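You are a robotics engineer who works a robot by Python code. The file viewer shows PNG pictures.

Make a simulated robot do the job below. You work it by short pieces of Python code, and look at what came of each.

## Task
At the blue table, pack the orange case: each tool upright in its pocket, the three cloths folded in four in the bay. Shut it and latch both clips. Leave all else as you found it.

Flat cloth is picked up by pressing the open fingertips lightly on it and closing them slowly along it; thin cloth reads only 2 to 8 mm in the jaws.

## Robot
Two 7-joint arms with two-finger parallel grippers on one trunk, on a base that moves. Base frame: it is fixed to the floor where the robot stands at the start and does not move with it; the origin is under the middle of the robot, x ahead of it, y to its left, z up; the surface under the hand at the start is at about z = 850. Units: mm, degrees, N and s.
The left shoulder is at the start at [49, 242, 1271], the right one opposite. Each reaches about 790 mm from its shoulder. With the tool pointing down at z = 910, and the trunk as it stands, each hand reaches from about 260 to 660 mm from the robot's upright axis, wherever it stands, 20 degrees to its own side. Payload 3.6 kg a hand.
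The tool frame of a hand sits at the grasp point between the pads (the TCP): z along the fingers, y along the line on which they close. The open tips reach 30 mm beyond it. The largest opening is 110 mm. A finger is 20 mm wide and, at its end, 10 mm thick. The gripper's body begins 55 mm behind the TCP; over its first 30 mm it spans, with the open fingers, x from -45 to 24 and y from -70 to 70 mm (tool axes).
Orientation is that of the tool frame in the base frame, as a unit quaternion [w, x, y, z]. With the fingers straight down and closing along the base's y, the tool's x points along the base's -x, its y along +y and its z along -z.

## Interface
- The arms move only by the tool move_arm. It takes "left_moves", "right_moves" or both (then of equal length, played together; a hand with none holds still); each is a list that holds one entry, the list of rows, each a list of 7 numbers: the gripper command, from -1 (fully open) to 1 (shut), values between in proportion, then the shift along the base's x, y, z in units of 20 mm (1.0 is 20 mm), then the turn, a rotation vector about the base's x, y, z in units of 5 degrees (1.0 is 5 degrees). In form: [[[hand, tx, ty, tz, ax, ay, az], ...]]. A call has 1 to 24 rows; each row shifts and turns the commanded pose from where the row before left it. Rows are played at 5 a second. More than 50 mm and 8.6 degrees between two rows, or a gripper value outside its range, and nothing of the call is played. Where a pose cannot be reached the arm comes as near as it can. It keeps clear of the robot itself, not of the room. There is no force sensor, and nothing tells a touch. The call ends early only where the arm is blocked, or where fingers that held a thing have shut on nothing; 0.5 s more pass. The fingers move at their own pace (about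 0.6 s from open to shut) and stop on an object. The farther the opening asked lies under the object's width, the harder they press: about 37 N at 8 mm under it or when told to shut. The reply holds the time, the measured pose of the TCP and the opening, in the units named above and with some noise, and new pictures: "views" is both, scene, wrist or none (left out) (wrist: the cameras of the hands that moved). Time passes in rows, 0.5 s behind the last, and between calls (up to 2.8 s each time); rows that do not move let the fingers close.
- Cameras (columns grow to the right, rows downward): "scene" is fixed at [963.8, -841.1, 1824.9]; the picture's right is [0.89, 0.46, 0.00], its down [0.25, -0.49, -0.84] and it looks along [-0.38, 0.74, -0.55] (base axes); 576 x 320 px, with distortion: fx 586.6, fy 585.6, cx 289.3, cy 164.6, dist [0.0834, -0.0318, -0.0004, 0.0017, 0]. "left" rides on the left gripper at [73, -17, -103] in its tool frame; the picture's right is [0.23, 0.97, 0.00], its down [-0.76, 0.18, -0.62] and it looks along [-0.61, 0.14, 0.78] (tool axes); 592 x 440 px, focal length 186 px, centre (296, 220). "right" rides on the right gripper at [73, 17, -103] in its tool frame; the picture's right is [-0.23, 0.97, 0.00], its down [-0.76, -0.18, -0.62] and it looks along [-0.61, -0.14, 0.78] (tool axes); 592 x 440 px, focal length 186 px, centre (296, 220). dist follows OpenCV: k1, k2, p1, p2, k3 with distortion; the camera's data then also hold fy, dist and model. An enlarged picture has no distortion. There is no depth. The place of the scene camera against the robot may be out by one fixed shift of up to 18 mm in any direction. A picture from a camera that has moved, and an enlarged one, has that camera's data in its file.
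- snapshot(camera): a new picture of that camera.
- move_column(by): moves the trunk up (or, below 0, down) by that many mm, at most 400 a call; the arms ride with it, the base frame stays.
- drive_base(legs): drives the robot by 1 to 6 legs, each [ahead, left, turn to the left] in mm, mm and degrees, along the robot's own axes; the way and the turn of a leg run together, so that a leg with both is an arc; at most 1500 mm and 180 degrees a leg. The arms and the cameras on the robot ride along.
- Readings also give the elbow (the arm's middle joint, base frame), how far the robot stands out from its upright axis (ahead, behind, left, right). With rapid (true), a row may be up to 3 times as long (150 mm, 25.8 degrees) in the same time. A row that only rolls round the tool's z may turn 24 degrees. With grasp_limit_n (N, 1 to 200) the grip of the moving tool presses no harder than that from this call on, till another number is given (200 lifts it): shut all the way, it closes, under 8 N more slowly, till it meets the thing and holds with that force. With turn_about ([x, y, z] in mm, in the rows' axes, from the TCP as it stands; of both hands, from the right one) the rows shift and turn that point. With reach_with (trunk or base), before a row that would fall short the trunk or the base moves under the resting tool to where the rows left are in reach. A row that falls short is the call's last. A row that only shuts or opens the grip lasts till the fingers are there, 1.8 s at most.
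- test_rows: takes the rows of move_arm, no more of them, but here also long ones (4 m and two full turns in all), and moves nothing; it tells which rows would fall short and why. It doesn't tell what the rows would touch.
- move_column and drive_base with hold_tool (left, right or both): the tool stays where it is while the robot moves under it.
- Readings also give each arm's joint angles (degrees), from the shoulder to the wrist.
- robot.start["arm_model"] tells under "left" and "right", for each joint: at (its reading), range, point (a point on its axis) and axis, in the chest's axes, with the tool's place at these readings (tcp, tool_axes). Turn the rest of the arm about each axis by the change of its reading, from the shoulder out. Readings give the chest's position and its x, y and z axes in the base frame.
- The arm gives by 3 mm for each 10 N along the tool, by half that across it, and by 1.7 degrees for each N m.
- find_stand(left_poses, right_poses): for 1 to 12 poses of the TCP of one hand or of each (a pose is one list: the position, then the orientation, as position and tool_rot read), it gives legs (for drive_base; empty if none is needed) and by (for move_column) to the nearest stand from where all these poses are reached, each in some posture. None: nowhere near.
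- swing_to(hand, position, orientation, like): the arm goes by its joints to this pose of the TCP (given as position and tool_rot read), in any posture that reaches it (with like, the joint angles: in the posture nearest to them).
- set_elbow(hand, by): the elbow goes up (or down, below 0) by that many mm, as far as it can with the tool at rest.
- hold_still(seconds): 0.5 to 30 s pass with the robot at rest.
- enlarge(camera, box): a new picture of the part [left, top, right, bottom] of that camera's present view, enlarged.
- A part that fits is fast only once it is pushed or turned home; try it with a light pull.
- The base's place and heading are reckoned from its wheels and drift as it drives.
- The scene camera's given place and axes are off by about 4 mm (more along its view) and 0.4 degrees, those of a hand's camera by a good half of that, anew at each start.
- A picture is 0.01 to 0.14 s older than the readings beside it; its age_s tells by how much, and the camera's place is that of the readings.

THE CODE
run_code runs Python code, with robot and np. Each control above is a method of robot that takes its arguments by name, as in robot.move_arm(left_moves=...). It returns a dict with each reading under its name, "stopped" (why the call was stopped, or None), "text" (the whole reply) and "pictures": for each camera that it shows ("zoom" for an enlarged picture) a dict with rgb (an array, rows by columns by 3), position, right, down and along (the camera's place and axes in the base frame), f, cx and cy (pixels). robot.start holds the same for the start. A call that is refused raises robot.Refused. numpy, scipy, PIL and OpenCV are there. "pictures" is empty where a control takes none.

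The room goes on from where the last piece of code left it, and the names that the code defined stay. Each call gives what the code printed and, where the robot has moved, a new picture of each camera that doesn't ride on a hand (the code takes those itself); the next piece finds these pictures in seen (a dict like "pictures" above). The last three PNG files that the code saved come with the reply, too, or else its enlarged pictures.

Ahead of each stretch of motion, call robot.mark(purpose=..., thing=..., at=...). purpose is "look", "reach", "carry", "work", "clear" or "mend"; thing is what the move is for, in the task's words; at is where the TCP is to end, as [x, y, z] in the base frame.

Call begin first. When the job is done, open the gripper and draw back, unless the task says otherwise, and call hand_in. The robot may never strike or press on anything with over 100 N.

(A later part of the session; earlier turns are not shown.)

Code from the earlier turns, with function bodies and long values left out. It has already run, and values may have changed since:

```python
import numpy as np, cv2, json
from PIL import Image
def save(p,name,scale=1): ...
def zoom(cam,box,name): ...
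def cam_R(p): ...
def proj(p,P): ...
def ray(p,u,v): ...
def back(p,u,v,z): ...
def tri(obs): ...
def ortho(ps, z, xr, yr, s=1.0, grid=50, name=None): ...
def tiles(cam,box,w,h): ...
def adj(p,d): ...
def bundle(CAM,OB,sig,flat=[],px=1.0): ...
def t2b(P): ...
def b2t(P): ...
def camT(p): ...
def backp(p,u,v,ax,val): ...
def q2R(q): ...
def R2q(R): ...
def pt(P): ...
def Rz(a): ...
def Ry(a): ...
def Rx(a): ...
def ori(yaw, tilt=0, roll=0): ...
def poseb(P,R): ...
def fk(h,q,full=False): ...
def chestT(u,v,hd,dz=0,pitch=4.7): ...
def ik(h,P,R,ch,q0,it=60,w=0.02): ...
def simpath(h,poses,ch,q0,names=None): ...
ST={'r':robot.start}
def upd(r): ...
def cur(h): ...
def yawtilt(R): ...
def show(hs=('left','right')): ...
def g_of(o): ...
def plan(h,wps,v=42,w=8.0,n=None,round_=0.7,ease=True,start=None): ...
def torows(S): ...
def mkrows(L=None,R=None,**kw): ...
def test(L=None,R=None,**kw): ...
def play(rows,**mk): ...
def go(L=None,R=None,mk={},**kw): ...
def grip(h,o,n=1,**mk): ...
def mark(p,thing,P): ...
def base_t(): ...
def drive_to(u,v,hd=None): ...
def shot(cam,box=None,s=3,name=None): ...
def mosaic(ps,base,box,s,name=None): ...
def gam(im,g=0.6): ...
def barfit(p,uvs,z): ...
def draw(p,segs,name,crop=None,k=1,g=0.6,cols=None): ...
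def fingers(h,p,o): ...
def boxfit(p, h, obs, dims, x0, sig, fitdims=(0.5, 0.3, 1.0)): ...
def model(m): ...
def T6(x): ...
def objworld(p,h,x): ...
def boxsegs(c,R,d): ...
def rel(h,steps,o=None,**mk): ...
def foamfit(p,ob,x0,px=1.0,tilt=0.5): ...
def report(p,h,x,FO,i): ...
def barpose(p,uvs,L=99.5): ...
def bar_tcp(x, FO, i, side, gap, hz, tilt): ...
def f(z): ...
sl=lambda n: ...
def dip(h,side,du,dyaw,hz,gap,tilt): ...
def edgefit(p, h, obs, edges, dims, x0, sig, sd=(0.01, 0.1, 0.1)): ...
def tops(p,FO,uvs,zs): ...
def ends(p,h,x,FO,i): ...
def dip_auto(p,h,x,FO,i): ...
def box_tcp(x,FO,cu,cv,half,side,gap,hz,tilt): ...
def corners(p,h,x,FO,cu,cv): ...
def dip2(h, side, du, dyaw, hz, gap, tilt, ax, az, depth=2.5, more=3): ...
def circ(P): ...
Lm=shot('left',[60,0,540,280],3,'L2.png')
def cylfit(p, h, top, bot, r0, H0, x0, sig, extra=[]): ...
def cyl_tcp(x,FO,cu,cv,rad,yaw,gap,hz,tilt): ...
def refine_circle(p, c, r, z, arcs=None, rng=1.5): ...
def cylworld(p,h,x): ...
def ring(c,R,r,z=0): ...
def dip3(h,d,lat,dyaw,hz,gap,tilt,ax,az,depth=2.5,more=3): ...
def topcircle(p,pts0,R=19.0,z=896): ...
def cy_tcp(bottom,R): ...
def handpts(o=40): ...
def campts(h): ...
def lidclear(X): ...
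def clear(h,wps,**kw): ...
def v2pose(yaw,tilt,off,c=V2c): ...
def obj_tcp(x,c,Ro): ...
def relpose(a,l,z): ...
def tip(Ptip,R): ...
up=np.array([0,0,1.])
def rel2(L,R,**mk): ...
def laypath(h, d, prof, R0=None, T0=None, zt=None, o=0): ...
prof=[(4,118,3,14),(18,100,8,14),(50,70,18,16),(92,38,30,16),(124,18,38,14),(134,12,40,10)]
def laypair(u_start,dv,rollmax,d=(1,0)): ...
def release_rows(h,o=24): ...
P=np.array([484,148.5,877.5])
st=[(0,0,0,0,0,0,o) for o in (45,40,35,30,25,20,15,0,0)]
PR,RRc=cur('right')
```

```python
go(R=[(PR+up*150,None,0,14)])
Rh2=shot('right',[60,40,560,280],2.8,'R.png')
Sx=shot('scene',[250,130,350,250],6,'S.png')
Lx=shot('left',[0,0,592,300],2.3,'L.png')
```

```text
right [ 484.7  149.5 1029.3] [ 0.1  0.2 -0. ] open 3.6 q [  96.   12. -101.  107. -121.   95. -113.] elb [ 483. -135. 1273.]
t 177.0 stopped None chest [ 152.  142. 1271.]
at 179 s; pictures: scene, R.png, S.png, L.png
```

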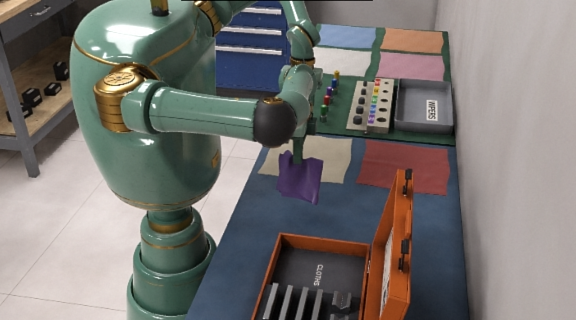

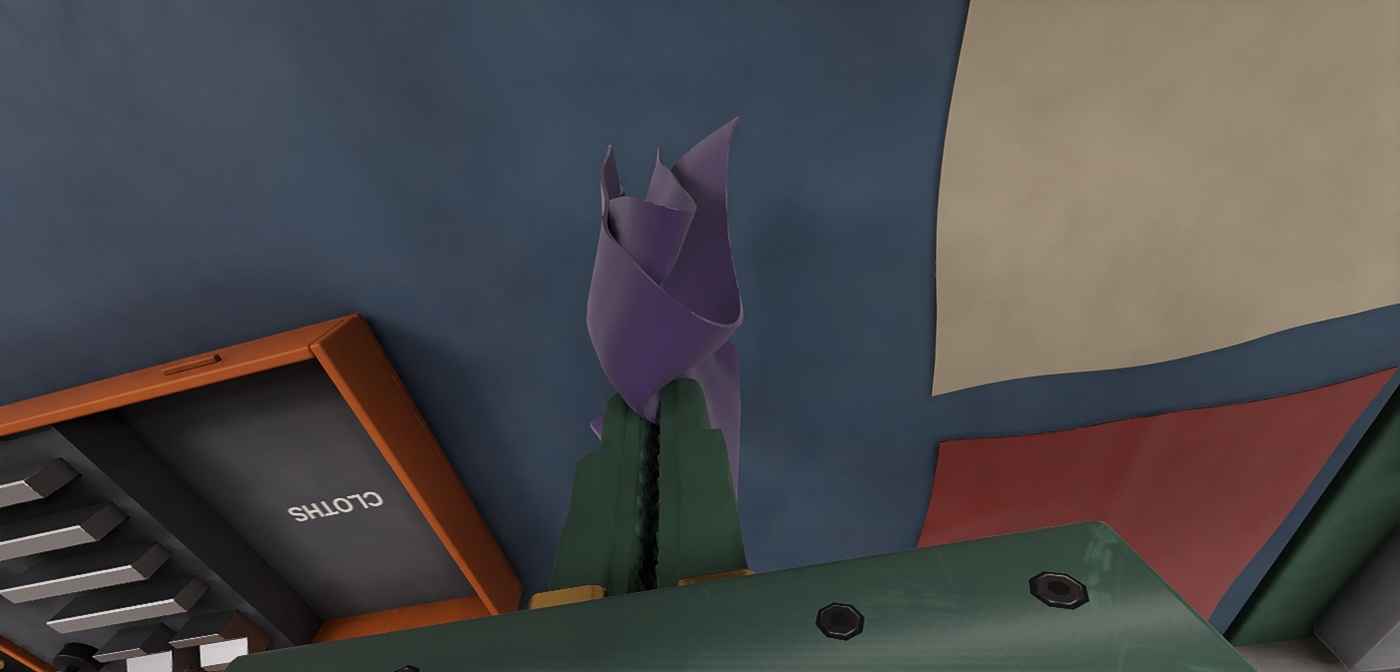

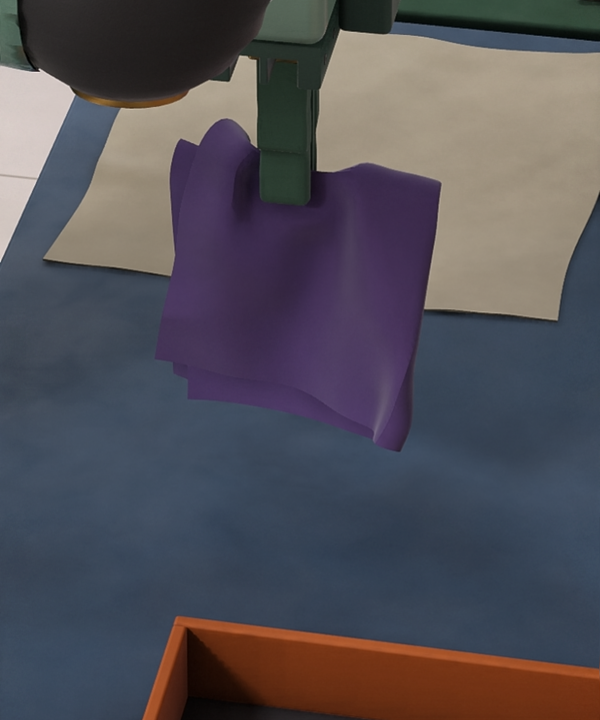

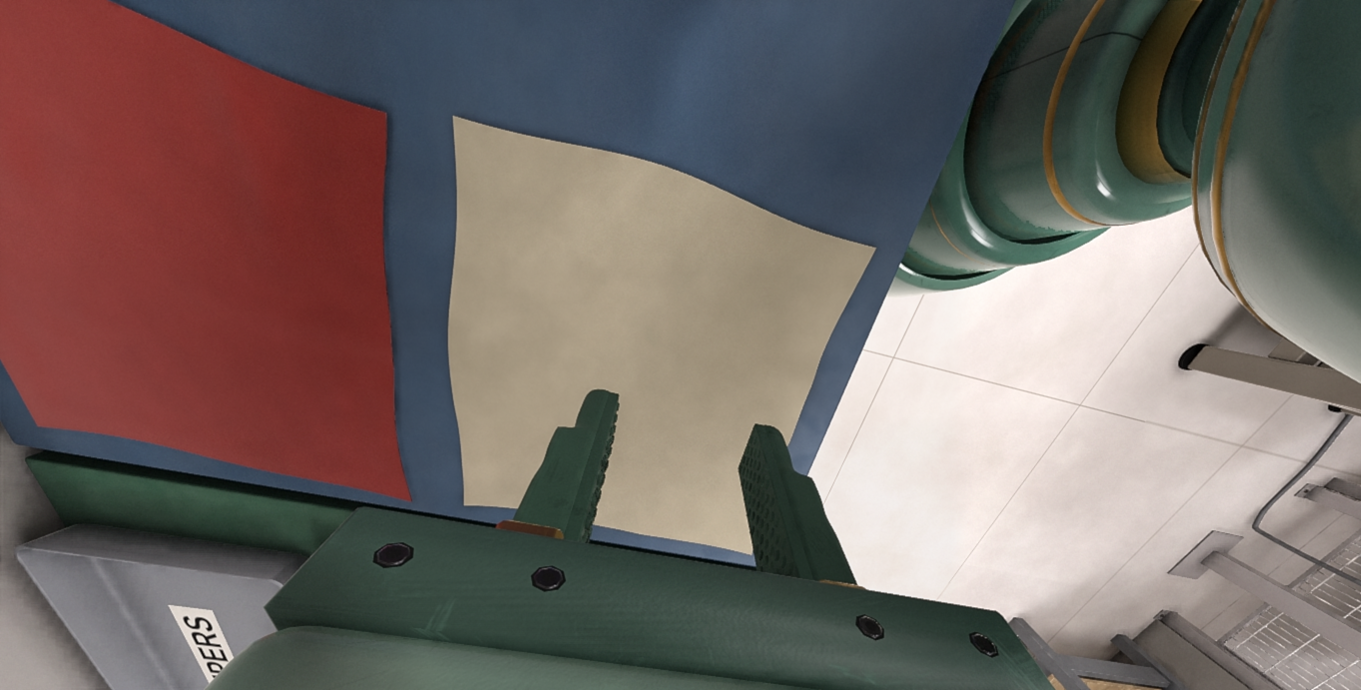

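```python
print('rim nl',back(Rh2,311,346,898),'bay floor far-left',back(Rh2,471,596,857),'floor near-left',back(Rh2,326,358,857))
Sx2=Sx
off=np.array([5,-4,0])
for uv in [(155,357),(188,399),(402,451),(441,183),(172,145)]: print(uv,(backp(Sx,*uv,1,154)+off).round(0))
ZB=853.5
def baypath(roll,u0=655,v0=-97,zt=ZB,adv=1.0):
    s=roll/40
    pf=[(0,150,0,25),(2,128,2*s,14),(14,106,8*s,14),(48,74,18*s,16),(90,42,30*s,16),(122,22,38*s,14),(132,16,40*s,10)]
    w=laypath('right',(-1,0),pf,R0=ori(-90),T0=(u0,v0,0),zt=zt)
    return w
for roll in (20,30):
    w=[((560,30,1075),ori(-50),0,35),((640,-90,1065),ori(-90),0,30)]+baypath(roll); test(R=w); clear('right',w)
ch=chestT(160,412,0)
_=simpath('right',[(w_[0],w_[1]) for w_ in w],ch,ST['r']['right_joint angles'])
```

```text
rim nl [466.64570085 -13.81945237 898.        ] bay floor far-left [684.43900521 -52.12156088 857.        ] floor near-left [484.17079873 -41.58467276 857.        ]
(155, 357) [424. 150. 907.]
(188, 399) [439. 150. 886.]
(402, 451) [536. 150. 871.]
(441, 183) [ 549.  150. 1014.]
(172, 145) [ 433.  150. 1019.]
29 rows: every row is in reach
lid [237, 232, 217, 200, 185, 166, 147, 130, 106, 81, 64, 49, 35, 21, 12, 10, 14, 21, 31, 42, 54, 67, 79, 90, 101, 112, 124, 135, 142, 144] 
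wall min 200.0 z min 860.0
29 rows: right hand would fall short: row 22, 23, 24 (row 22: joint 5 at its end (1 is at the shoulder); short by 16.0 mm and 2.0 degrees; another posture of the arm reaches the last pose; with reach_with the robot looks for a place from which the rows are in reach)
lid [237, 232, 217, 199, 185, 165, 146, 129, 104, 79, 62, 47, 33, 20, 11, 11, 16, 25, 37, 50, 61, 71, 81, 92, 103, 114, 126, 136, 143, 146] 
wall min 200.0 z min 855.0
r 0 [ 107.   75. -106.  114. -121.  103. -124.] err 0 0 worst 0 elb [ 316. -124. 1286.] reach 378
r 1 [ 100.   68. -100.   78. -119.  103. -113.] err 0 0 worst 0 elb [ 352. -109. 1278.] reach 504
r 2 [  95.   65. -100.   71. -116.   97. -113.] err 0 0 worst 0 elb [ 369.  -99. 1267.] reach 522
r 3 [  91.   66.  -98.   73. -115.   92. -110.] err 0 0 worst 0 elb [ 363. -102. 1257.] reach 518
r 4 [  85.   71.  -95.   80. -116.   83. -104.] err 0 0 worst 0 elb [ 337. -115. 1247.] reach 497
r 5 [  73.   80.  -89.   93. -117.   67.  -93.] err 0 0 worst 0 elb [ 286. -132. 1241.] reach 456
r 6 [  57.   89.  -84.  103. -121.   44.  -77.] err 0 0 worst 0 elb [ 239. -141. 1251.] reach 418
r 7 [  44.   93.  -82.  108. -134.   27.  -57.] err 0 0 worst 0 elb [ 219. -143. 1264.] reach 400
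r 8 [  40.   94.  -82.  109. -142.   23.  -47.] err 0 0 worst 0 elb [ 216. -143. 1268.] reach 397
at 179 s; pictures: scene
```

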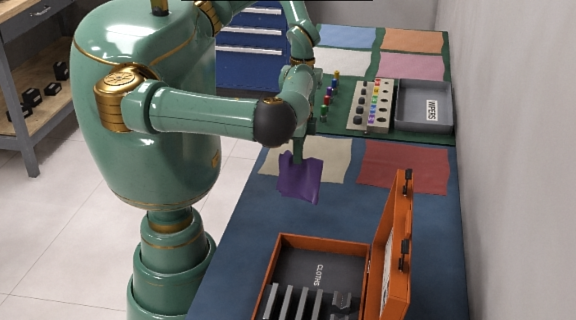

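```python
print([backp(Lm,*uv,1,-15.5).round(1) for uv in [(451,336),(987,377)]])
w=baypath(24,u0=652,v0=-98)
w0=[((520,100,1075),ori(-15),0,30),((590,-30,1078),ori(-65),0,30),((645,-98,1068),ori(-90),0,25),w[0]]
r=test(R=w0+w[1:]); clear('right',w0+w[1:])
assert 'every row' in r['text']
mark('carry','purple cloth to the bay',w[-1][0])
go(R=w0)
Rh2=shot('right',[60,0,560,280],2.8,'R.png')
Sx=shot('scene',[260,170,420,320],6,'S.png')
```

```text
[array([683.6, -15.5, 864.6]), array([476.1, -15.5, 856.7])]
30 rows: right hand would fall short: row 23, 24 (row 23: joint 5 at its end (1 is at the shoulder); short by 5.0 mm and 1.0 degrees; another posture of the arm reaches the last pose; with reach_with the robot looks for a place from which the rows are in reach)
lid [237, 232, 217, 198, 182, 165, 144, 127, 109, 89, 74, 59, 44, 31, 20, 14, 13, 18, 25, 36, 48, 61, 73, 83, 94, 105, 116, 127, 138, 145, 147] 
wall min 202.0 z min 858.0
Traceback (most recent call last):
  File "code102", line 5, in <module>
    assert 'every row' in r['text']
           ^^^^^^^^^^^^^^^^^^^^^^^^
AssertionError
at 179 s; pictures: scene
```

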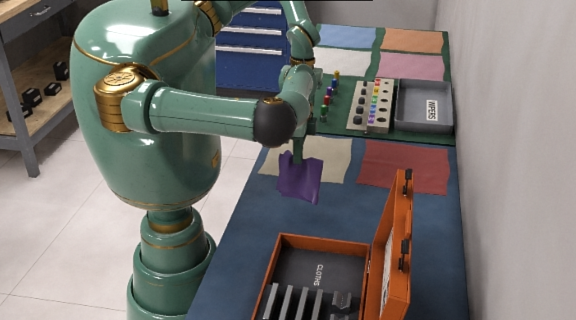

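```python
ZB=855
w=baypath(20,u0=653,v0=-98,zt=ZB)
w0=[((520,100,1075),ori(-15),0,30),((590,-30,1078),ori(-65),0,30),((645,-98,1068),ori(-90),0,25),w[0]]
r=test(R=w0+w[1:])
assert 'every row' in r['text']
mark('carry','purple cloth to the bay',w[-1][0])
go(R=w0)
Rh2=shot('right',[60,0,560,280],2.8,'R.png')
Sx=shot('scene',[260,170,420,320],6,'S.png')
```

```text
30 rows: every row is in reach
right [ 653.   -97.6 1035.8] [-90.3  -0.2   0. ] open 3.2 q [  93.   40.  -96.   85. -121.  100.  -76.] elb [ 429. -279. 1261.]
t 183.1 stopped None chest [ 152.  142. 1271.]
at 184 s; pictures: scene, R.png, S.png
```

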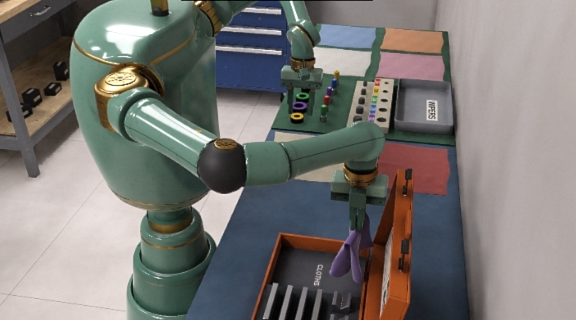

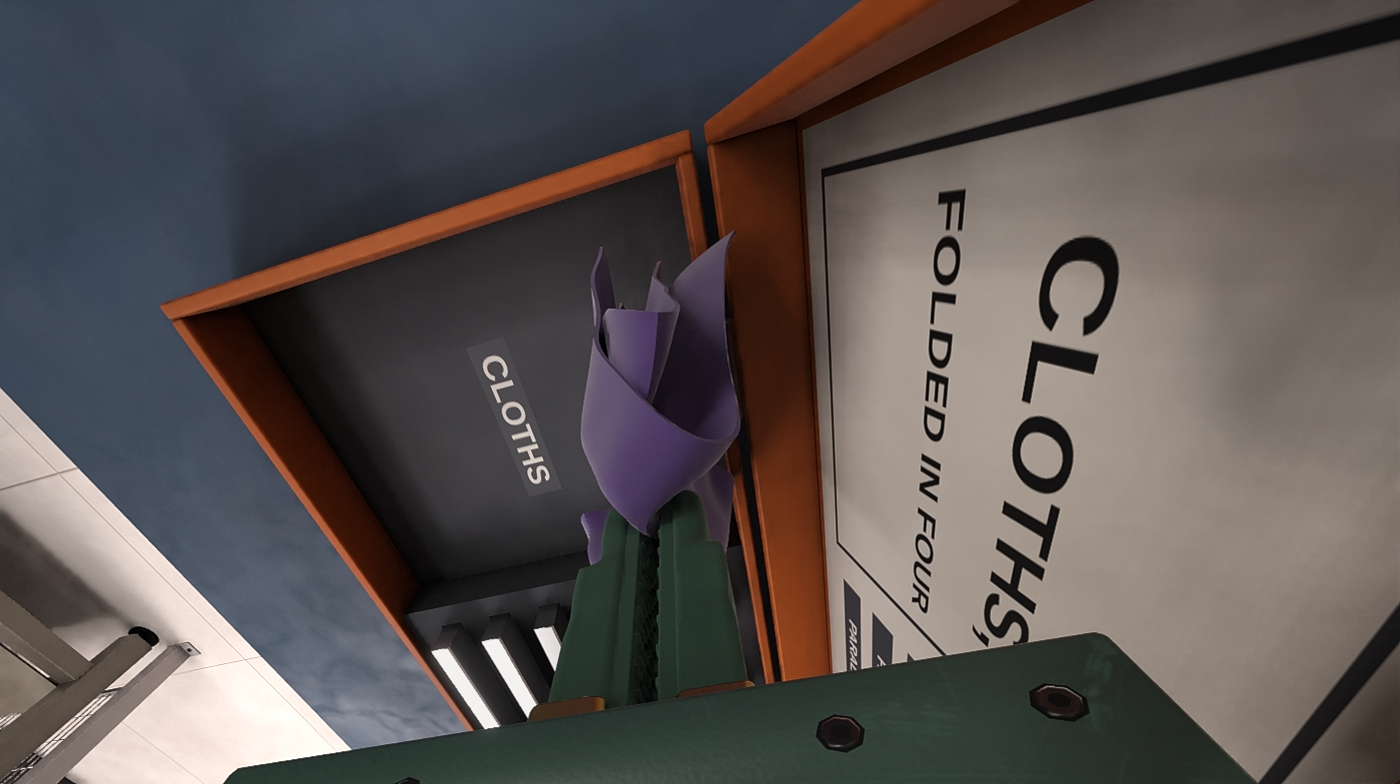

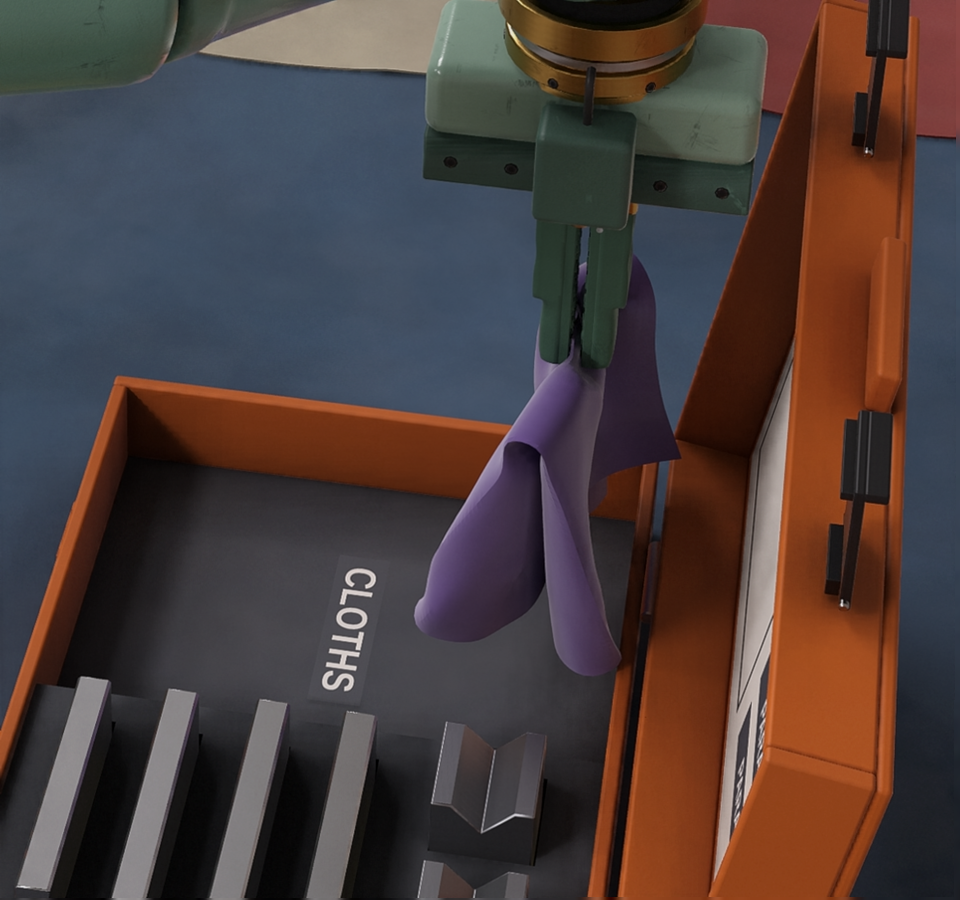

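```python
a=back(Rh2,159,304,898); b=back(Sx,116,378,898); print('rim',a,b); off=a-b
a2=back(Rh2,690,129,898);print(a2, back(Sx,657,447,898)+off)
Sy=dict(Sx); Sy['position']=Sx['position']+off
for nm,a,b in [('near crease',(582,515),(416,612)),('far outer corner',(735,230),(681,457))]:
    X_,e=tri([(Rh2,*a),(Sy,*b)]); print(nm,X_.round(0),np.round(e,1))
for v in (-150,-160): print(v,[backp(Sy,*uv,1,v).round(0) for uv in [(460,641),(600,675),(520,442)]])
```

```text
rim [467.99348195  -9.23065732 898.        ] [463.15702079  -7.8141558  898.        ]
[685.33635985  -8.56363395 898.        ] [685.97967558  -8.85416897 898.        ]
near crease [ 607. -132.  911.] [0.5 0.5]
far outer corner [695. -38. 920.] [1.1 1.1]
-150 [array([ 625., -150.,  917.]), array([ 676., -150.,  910.]), array([ 642., -150., 1014.])]
-160 [array([ 626., -160.,  927.]), array([ 677., -160.,  920.]), array([ 643., -160., 1023.])]
at 184 s; pictures: none, as the robot has not moved
```

```python
pf=[(-10,140,8,10),(12,112,10,12),(52,101,13,14),(84,80,16,14),(114,48,18,14),(135,25,19,12),(144,16,19,8)]
w=laypath('right',(-1,0),pf,R0=ori(-90),T0=(653,-97,0),zt=ZB)
r=test(R=w); clear('right',w)
assert 'every row' in r['text']
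go(R=w)
Rh2=shot('right',[60,0,592,280],2.6,'R.png')
Sx=shot('scene',[240,190,400,320],6,'S.png')
```

```text
20 rows: every row is in reach
lid [12, 12, 14, 19, 25, 32, 43, 56, 68, 79, 89, 98, 107, 114, 122, 129, 137, 144, 151, 156, 158] 
wall min 199.0 z min 862.0
right [499.7 -97.2 899.3] [-90.    0.   18.9] open 3.2 q [  73.   57. -106.  125. -164.   79.  -29.] elb [ 346. -348. 1192.]
t 188.1 stopped None chest [ 152.  142. 1272.]
at 188 s; pictures: scene, R.png, S.png
```

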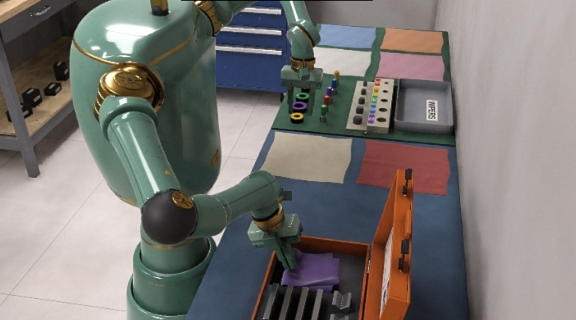

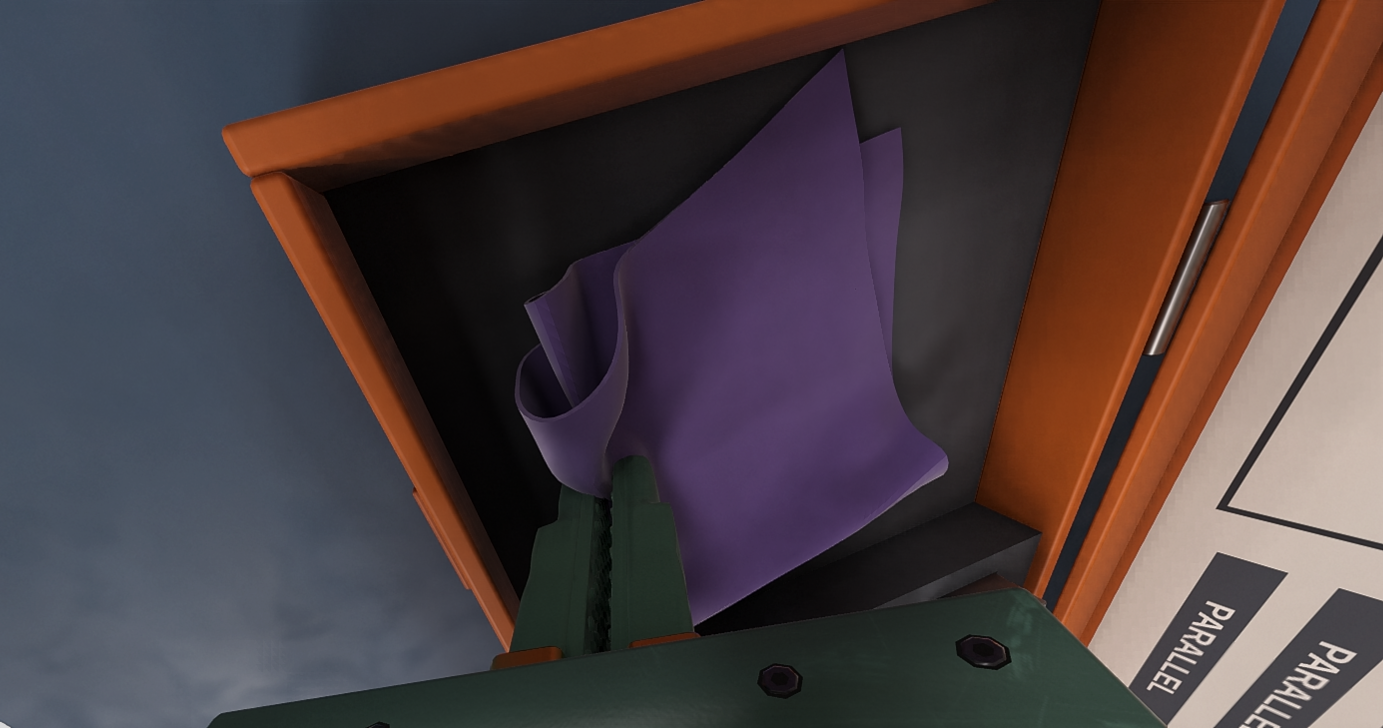

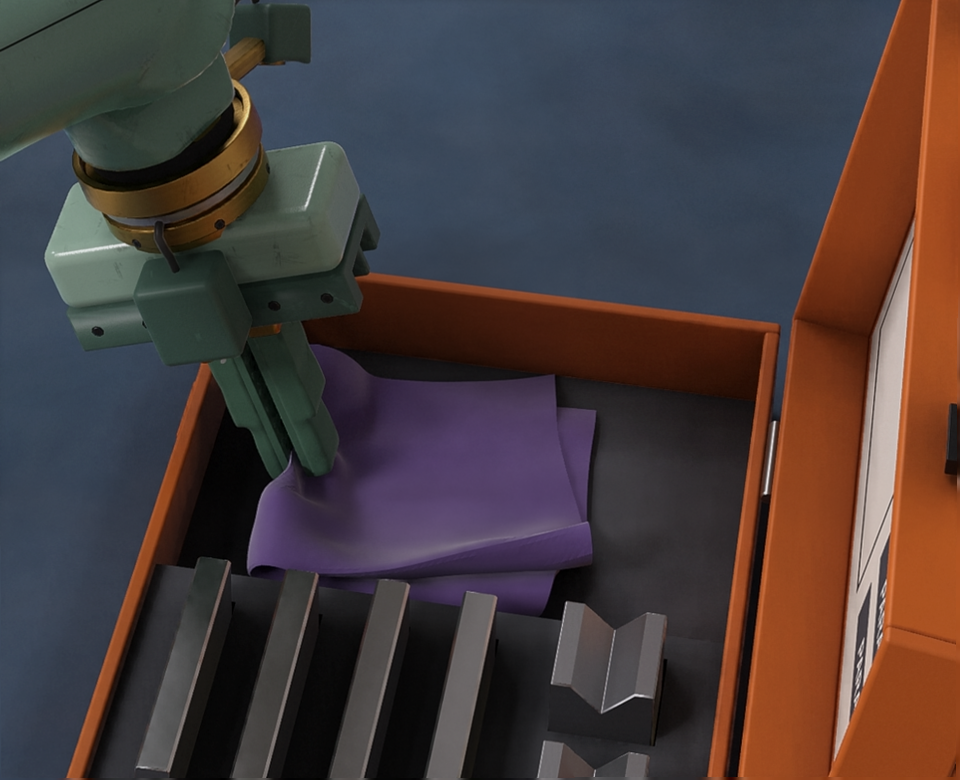

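```python
mark('clear','purple cloth',(510,-80,990))
rows=[(0,0,1,0,0,0,15),(0,0,2,0,0,0,22),(-1,0,4,0,0,0,22),(-2,0,10,0,0,0,22),(-2,0,14,0,1,0,22),(0,3,20,0,4,0,28),(2,6,24,0,6,0,36),(2,5,16,0,5,0,44)]
rel('right',rows)
Rh2=shot('right',[60,0,592,280],2.6,'R.png')
Sx=shot('scene',[240,190,400,320],6,'S.png')
```

```text
right [498.  -83.  990.5] [-90.    0.2   3. ] open 44.0 q [  87.   55. -100.  125. -134.   94.  -46.] elb [ 370. -340. 1239.]
t 190.2 stopped None chest [ 151.  141. 1272.]
at 190 s; pictures: scene, R.png, S.png
```

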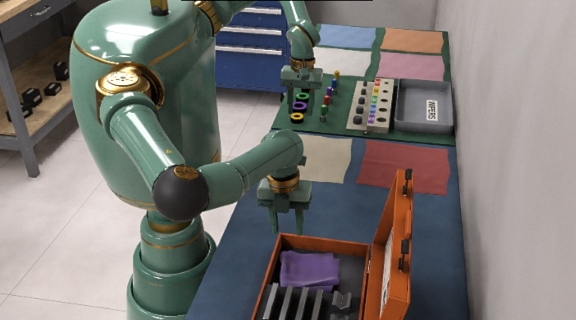

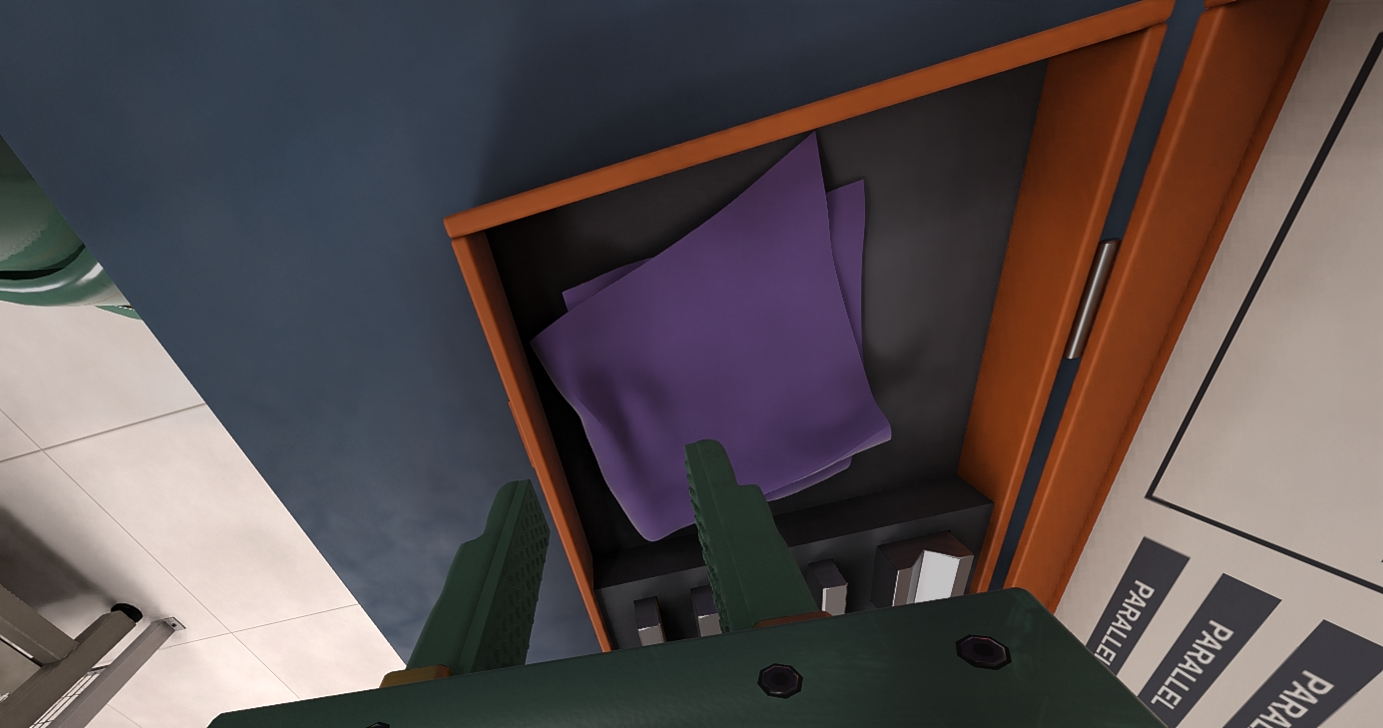

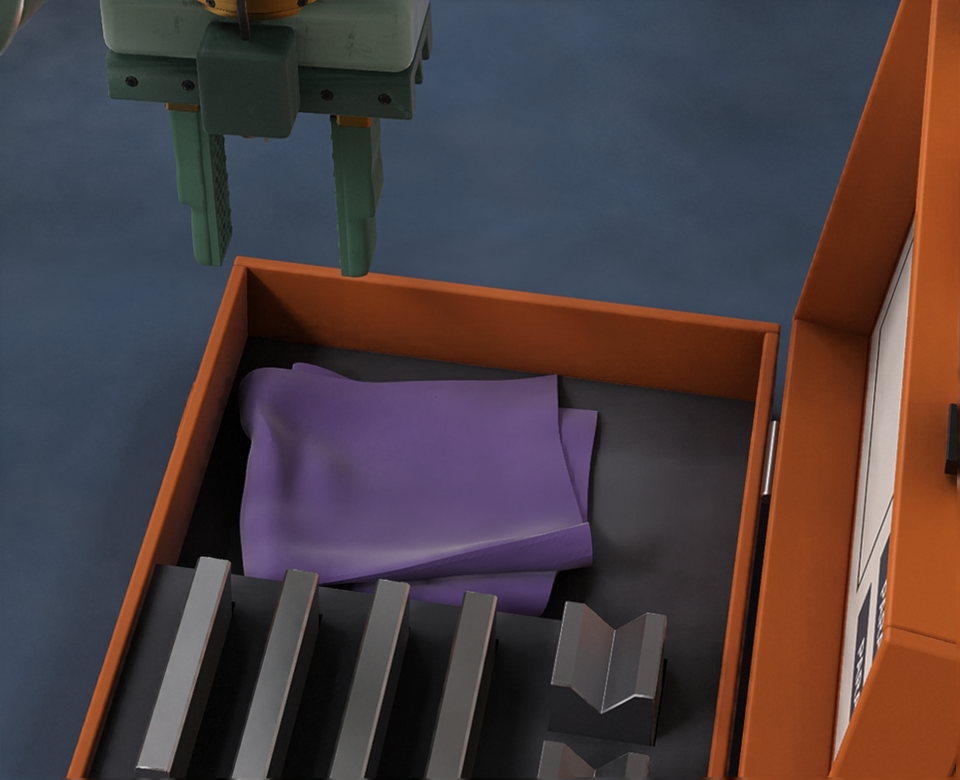

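```python
o=ortho(Rh2,864,(450,700),(-200,10),4,grid=20); Image.fromarray(gam(o,0.7)).save('O1.png')
u0,v0,h0=base_t()
wL=[(relpose(312,112,1000),ori(90,-7),46)]
wR=[(relpose(308,-112,1000),ori(-90,-6),46)]
test(wL,wR)
```

```text
6 rows: every row is in reach
at 190 s; pictures: scene, O1.png
```

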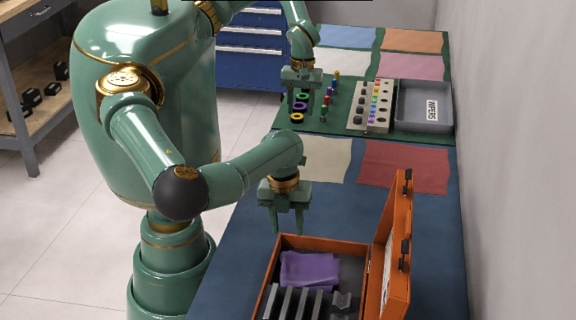

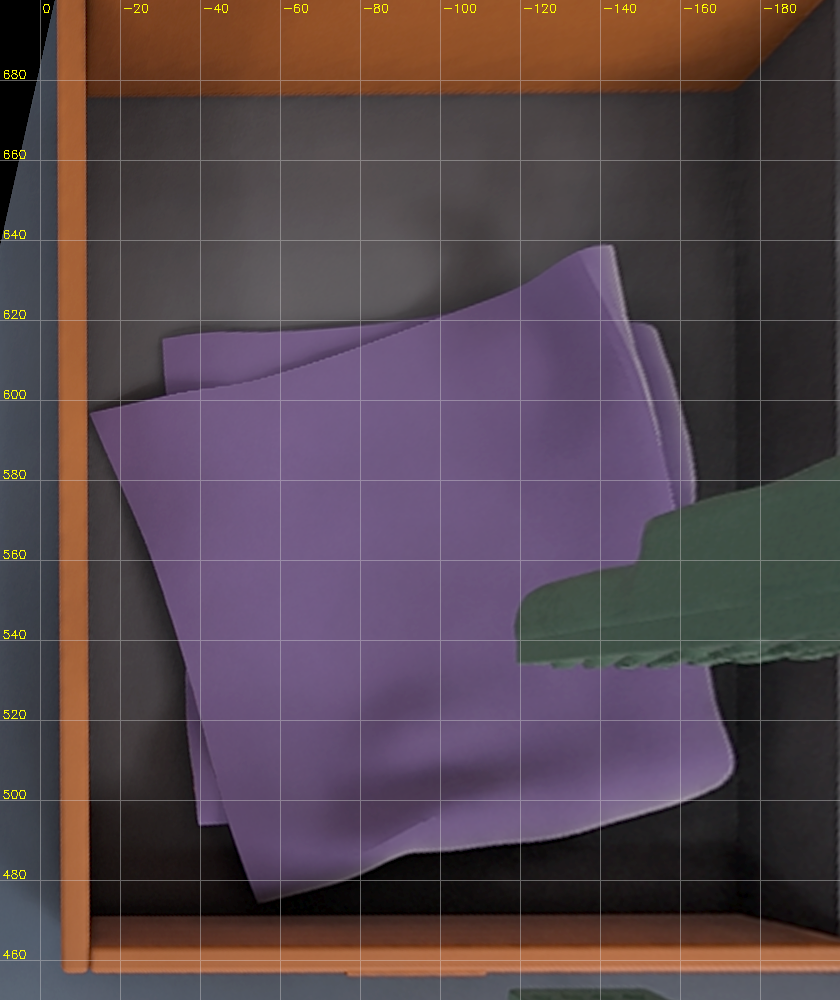

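```python
mark('reach','cream cloth',(466,305,880))
go(wL,wR)
drive_to(158,408,0); show()
Ld3=shot('left',[60,0,560,280],2.8); Rd3=shot('right',[40,0,540,280],2.8)
a=ortho(Ld3,853,(300,700),(230,600),2.2); b=ortho(Rd3,853,(300,700),(230,600),2.2)
Image.fromarray(np.hstack([a,b])).save('O1.png')
```

```text
left [430.5 257.9 999.9] [90.1 -7.1  0.3] open 46.4 q [ 104.   37. -118.  134. -122.   73.  -13.] elb [ 436.  550. 1298.]
right [427.5  33.3 999.8] [-89.9  -5.9   0.2] open 44.0 q [  82.   39.  -95.  134. -137.   98.  -24.] elb [ 425. -274. 1211.]
t 191.8 stopped None chest [ 152.  142. 1272.]
stopped in leg 1: the robot was blocked (the scanner: something stands in the base's way); the commanded pose is now the measured one [162.8 395.9  -0.5]
left [ 473.7  508.4 1000.1] [89.6 -7.2  0.2] open 46.4 q [ 104.   37. -118.  134. -122.   73.  -13.] elb [ 481.  800. 1298.]
right [467.8 283.8 999.6] [-90.5  -5.9   0.1] open 44.0 q [  82.   39.  -95.  134. -137.   98.  -24.] elb [ 462.  -24. 1211.]
t 198.3 stopped stopped in leg 1: the robot was blocked (the scanner: something stands in the base's way); the commanded pose is now the measured one chest [ 193.  395. 1272.]
at 198 s; pictures: scene, O1.png
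```

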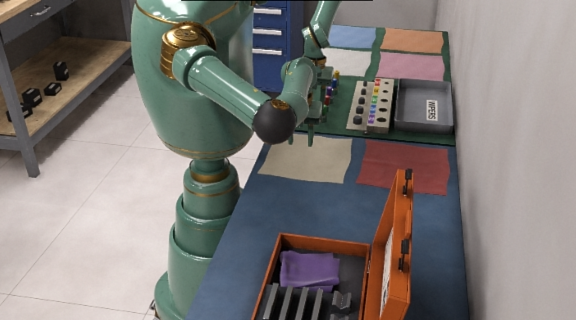

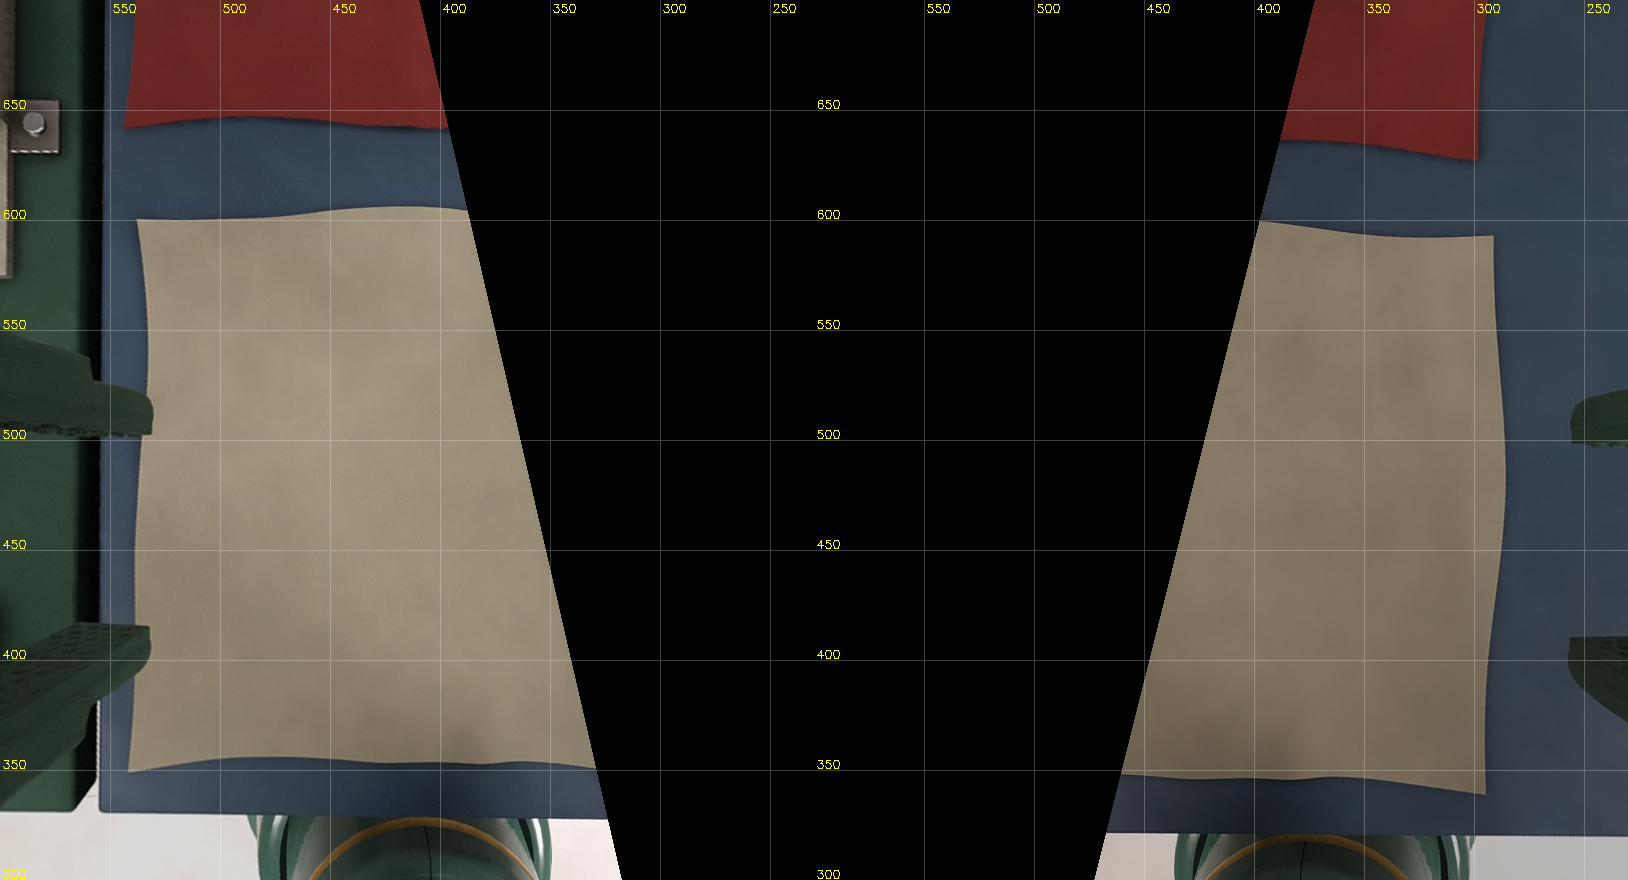

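```python
RL=ori(89.5,-7); RR=ori(-90.5,-6)
def press_pair(TLp,TRp,zl,zr,o=44):
    PLt=tip((TLp[0],TLp[1],0),RL); PLt[2]=zl; PRt=tip((TRp[0],TRp[1],0),RR); PRt[2]=zr
    wL=[(PLt+up*45,RL,o,35),(PLt+up*8,RL,o,16),(PLt,RL,o,5)]; wR=[(PRt+up*45,RR,o,35),(PRt+up*8,RR,o,16),(PRt,RR,o,5)]
    return wL,wR
wL,wR=press_pair((476.3,518),(465.2,305.5),884.5,877.7)
r=test(wL,wR); assert 'every row' in r['text']
go(wL,wR)
```

```text
9 rows: every row is in reach
left [476.6 521.5 885.7] [89.5 -7.1  0.1] open 43.2 q [  88.   35. -125.  123. -136.   64.  -10.] elb [ 482.  793. 1223.]
right [465.2 302.6 880.6] [-90.5  -5.9  -0. ] open 44.0 q [  69.   33. -104.  120. -149.   86.  -22.] elb [ 454.    3. 1143.]
t 200.5 stopped None chest [ 193.  395. 1272.]
at 201 s; pictures: scene
```

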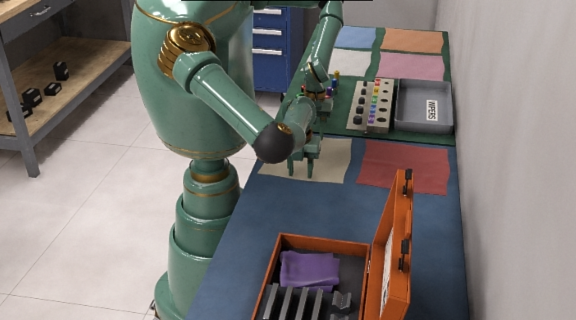

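```python
mark('work','cream cloth: pinch its middle line',cur('right')[0])
rel2([(0,0,-1.6)],None)
assert cur('left')[0][2]>884.6
st=[(0,0,0,0,0,0,o) for o in (39,34,29,24,19,14,0)]
rel2(st,st)
Lf2=shot('left',[110,100,440,250],4); Rf2=shot('right',[150,100,480,250],4)
Image.fromarray(gam(np.vstack([Lf2['rgb'],Rf2['rgb']]),0.8)).save('L.png')
```

```text
left [476.3 521.5 885.6] [89.6 -7.1 -0.1] open 43.2 q [  88.   35. -125.  123. -137.   64.  -10.] elb [ 482.  793. 1222.]
t 200.9 stopped None chest [ 192.  395. 1272.]
left [476.1 521.1 885.5] [89.6 -6.9 -0.4] open 2.4 q [  88.   35. -125.  123. -137.   65.  -10.] elb [ 482.  793. 1222.]
right [465.  302.9 880.4] [-90.5  -5.7  -0. ] open 2.4 q [  69.   33. -104.  120. -149.   87.  -22.] elb [ 454.    4. 1143.]
t 204.1 stopped None chest [ 193.  395. 1272.]
at 204 s; pictures: scene, L.png
```

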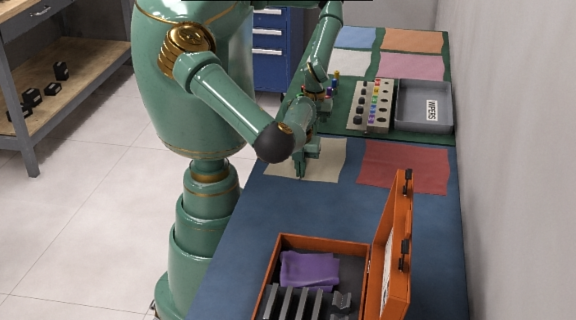

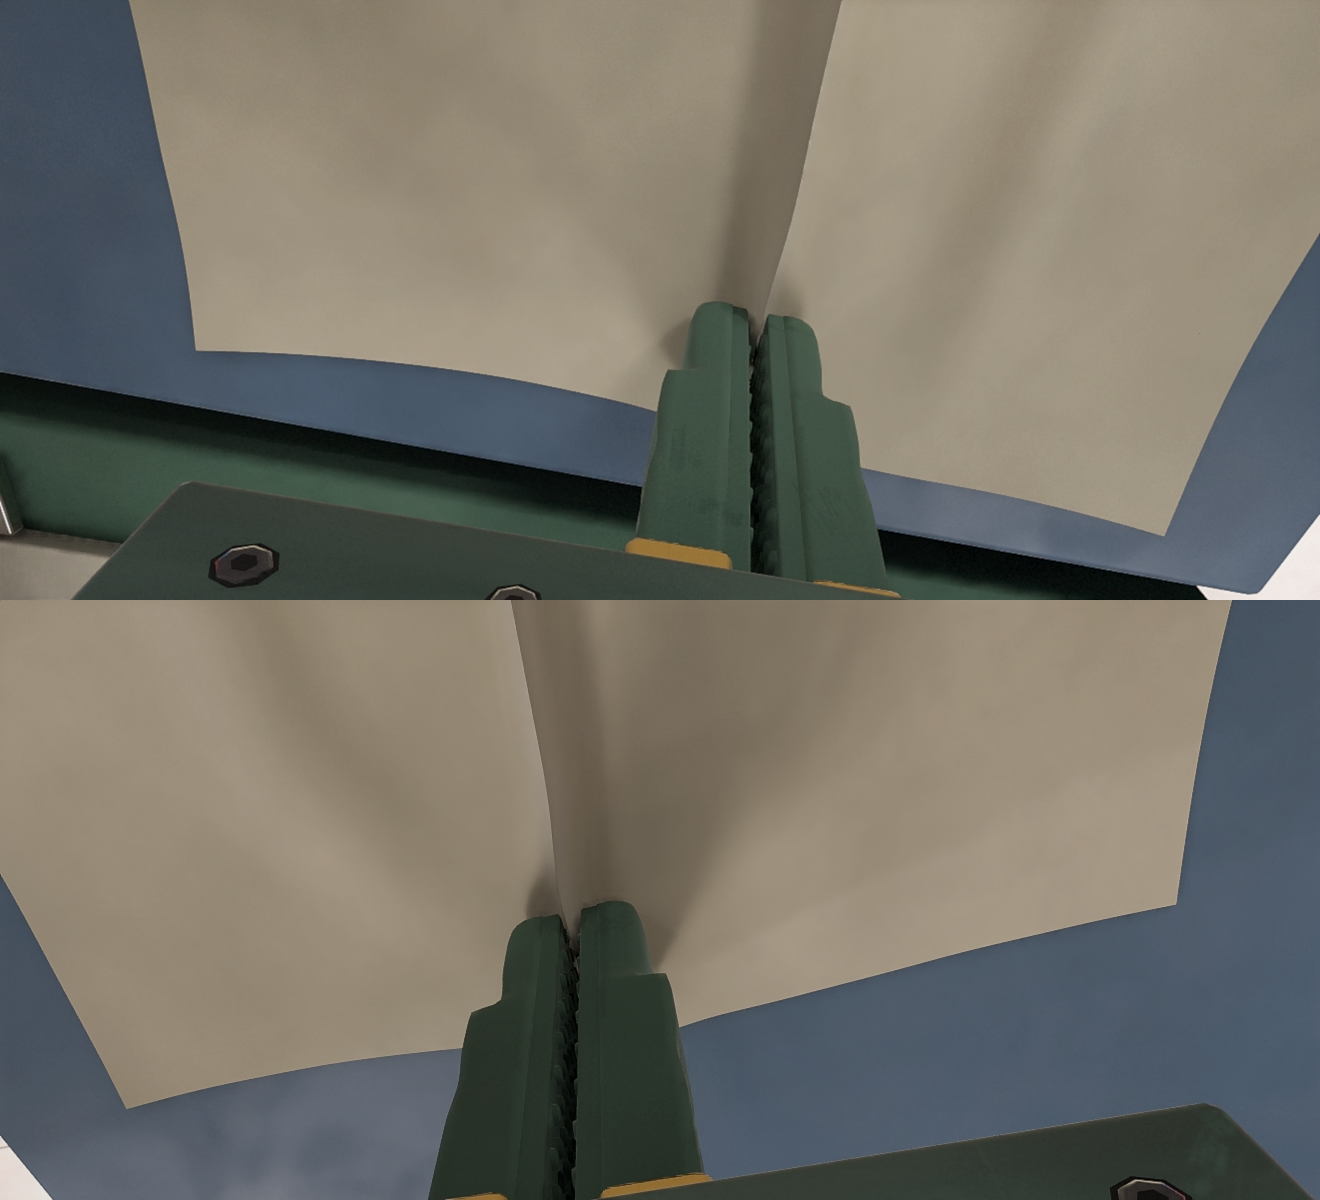

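```python
print([back(Lf2,*uv,853).round(1) for uv in [(196,350),(1165,536)]],[back(Rf2,*uv,853).round(1) for uv in [(1177,304),(127,509)]])
PL,RLc=cur('left');PR,RRc=cur('right')
ZT={'left':854.6,'right':849.6}
mark('work','cream cloth: first fold',PR+up*140)
sh=np.array([-22,0,0])
wL=[(PL+up*25,None,0,12),(PL+up*110,None,0,20),(PL+up*139+sh,None,0,20)];wR=[(PR+up*25,None,0,12),(PR+up*110,None,0,20),(PR+up*139+sh,None,0,20)]
r=test(wL,wR); assert 'every row' in r['text']
go(wL,wR)
Lf2=shot('left',[110,0,440,250],3); Rf2=shot('right',[150,0,480,250],3)
Image.fromarray(gam(np.hstack([Lf2['rgb'],Rf2['rgb']]),0.8)).save('L.png')
Sx=shot('scene',[240,90,400,210],6,'S.png')
wL=laypath('left',(1,0),[(a,hh,ro*36/40,sp) for a,hh,ro,sp in prof]); wR=laypath('right',(1,0),[(a,hh,ro*36/40,sp) for a,hh,ro,sp in prof])
r=test(wL,wR)
```

```text
[array([584.4, 539.2, 853. ]), array([367.1, 541.2, 853. ])] [array([577.5, 292.1, 853. ]), array([354.5, 294.2, 853. ])]
11 rows: every row is in reach
left [ 453.8  521.4 1022.3] [89.4 -7.  -0.3] open 2.4 q [ 107.   40. -117.  140. -121.   75.  -12.] elb [ 469.  816. 1310.]
right [ 443.4  302.  1016.6] [-90.6  -5.8   0.1] open 2.4 q [  84.   35.  -94.  137. -136.  101.  -19.] elb [ 475.   -5. 1215.]
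t 206.8 stopped None chest [ 193.  395. 1271.]
17 rows: every row is in reach
at 208 s; pictures: scene, L.png, S.png
```

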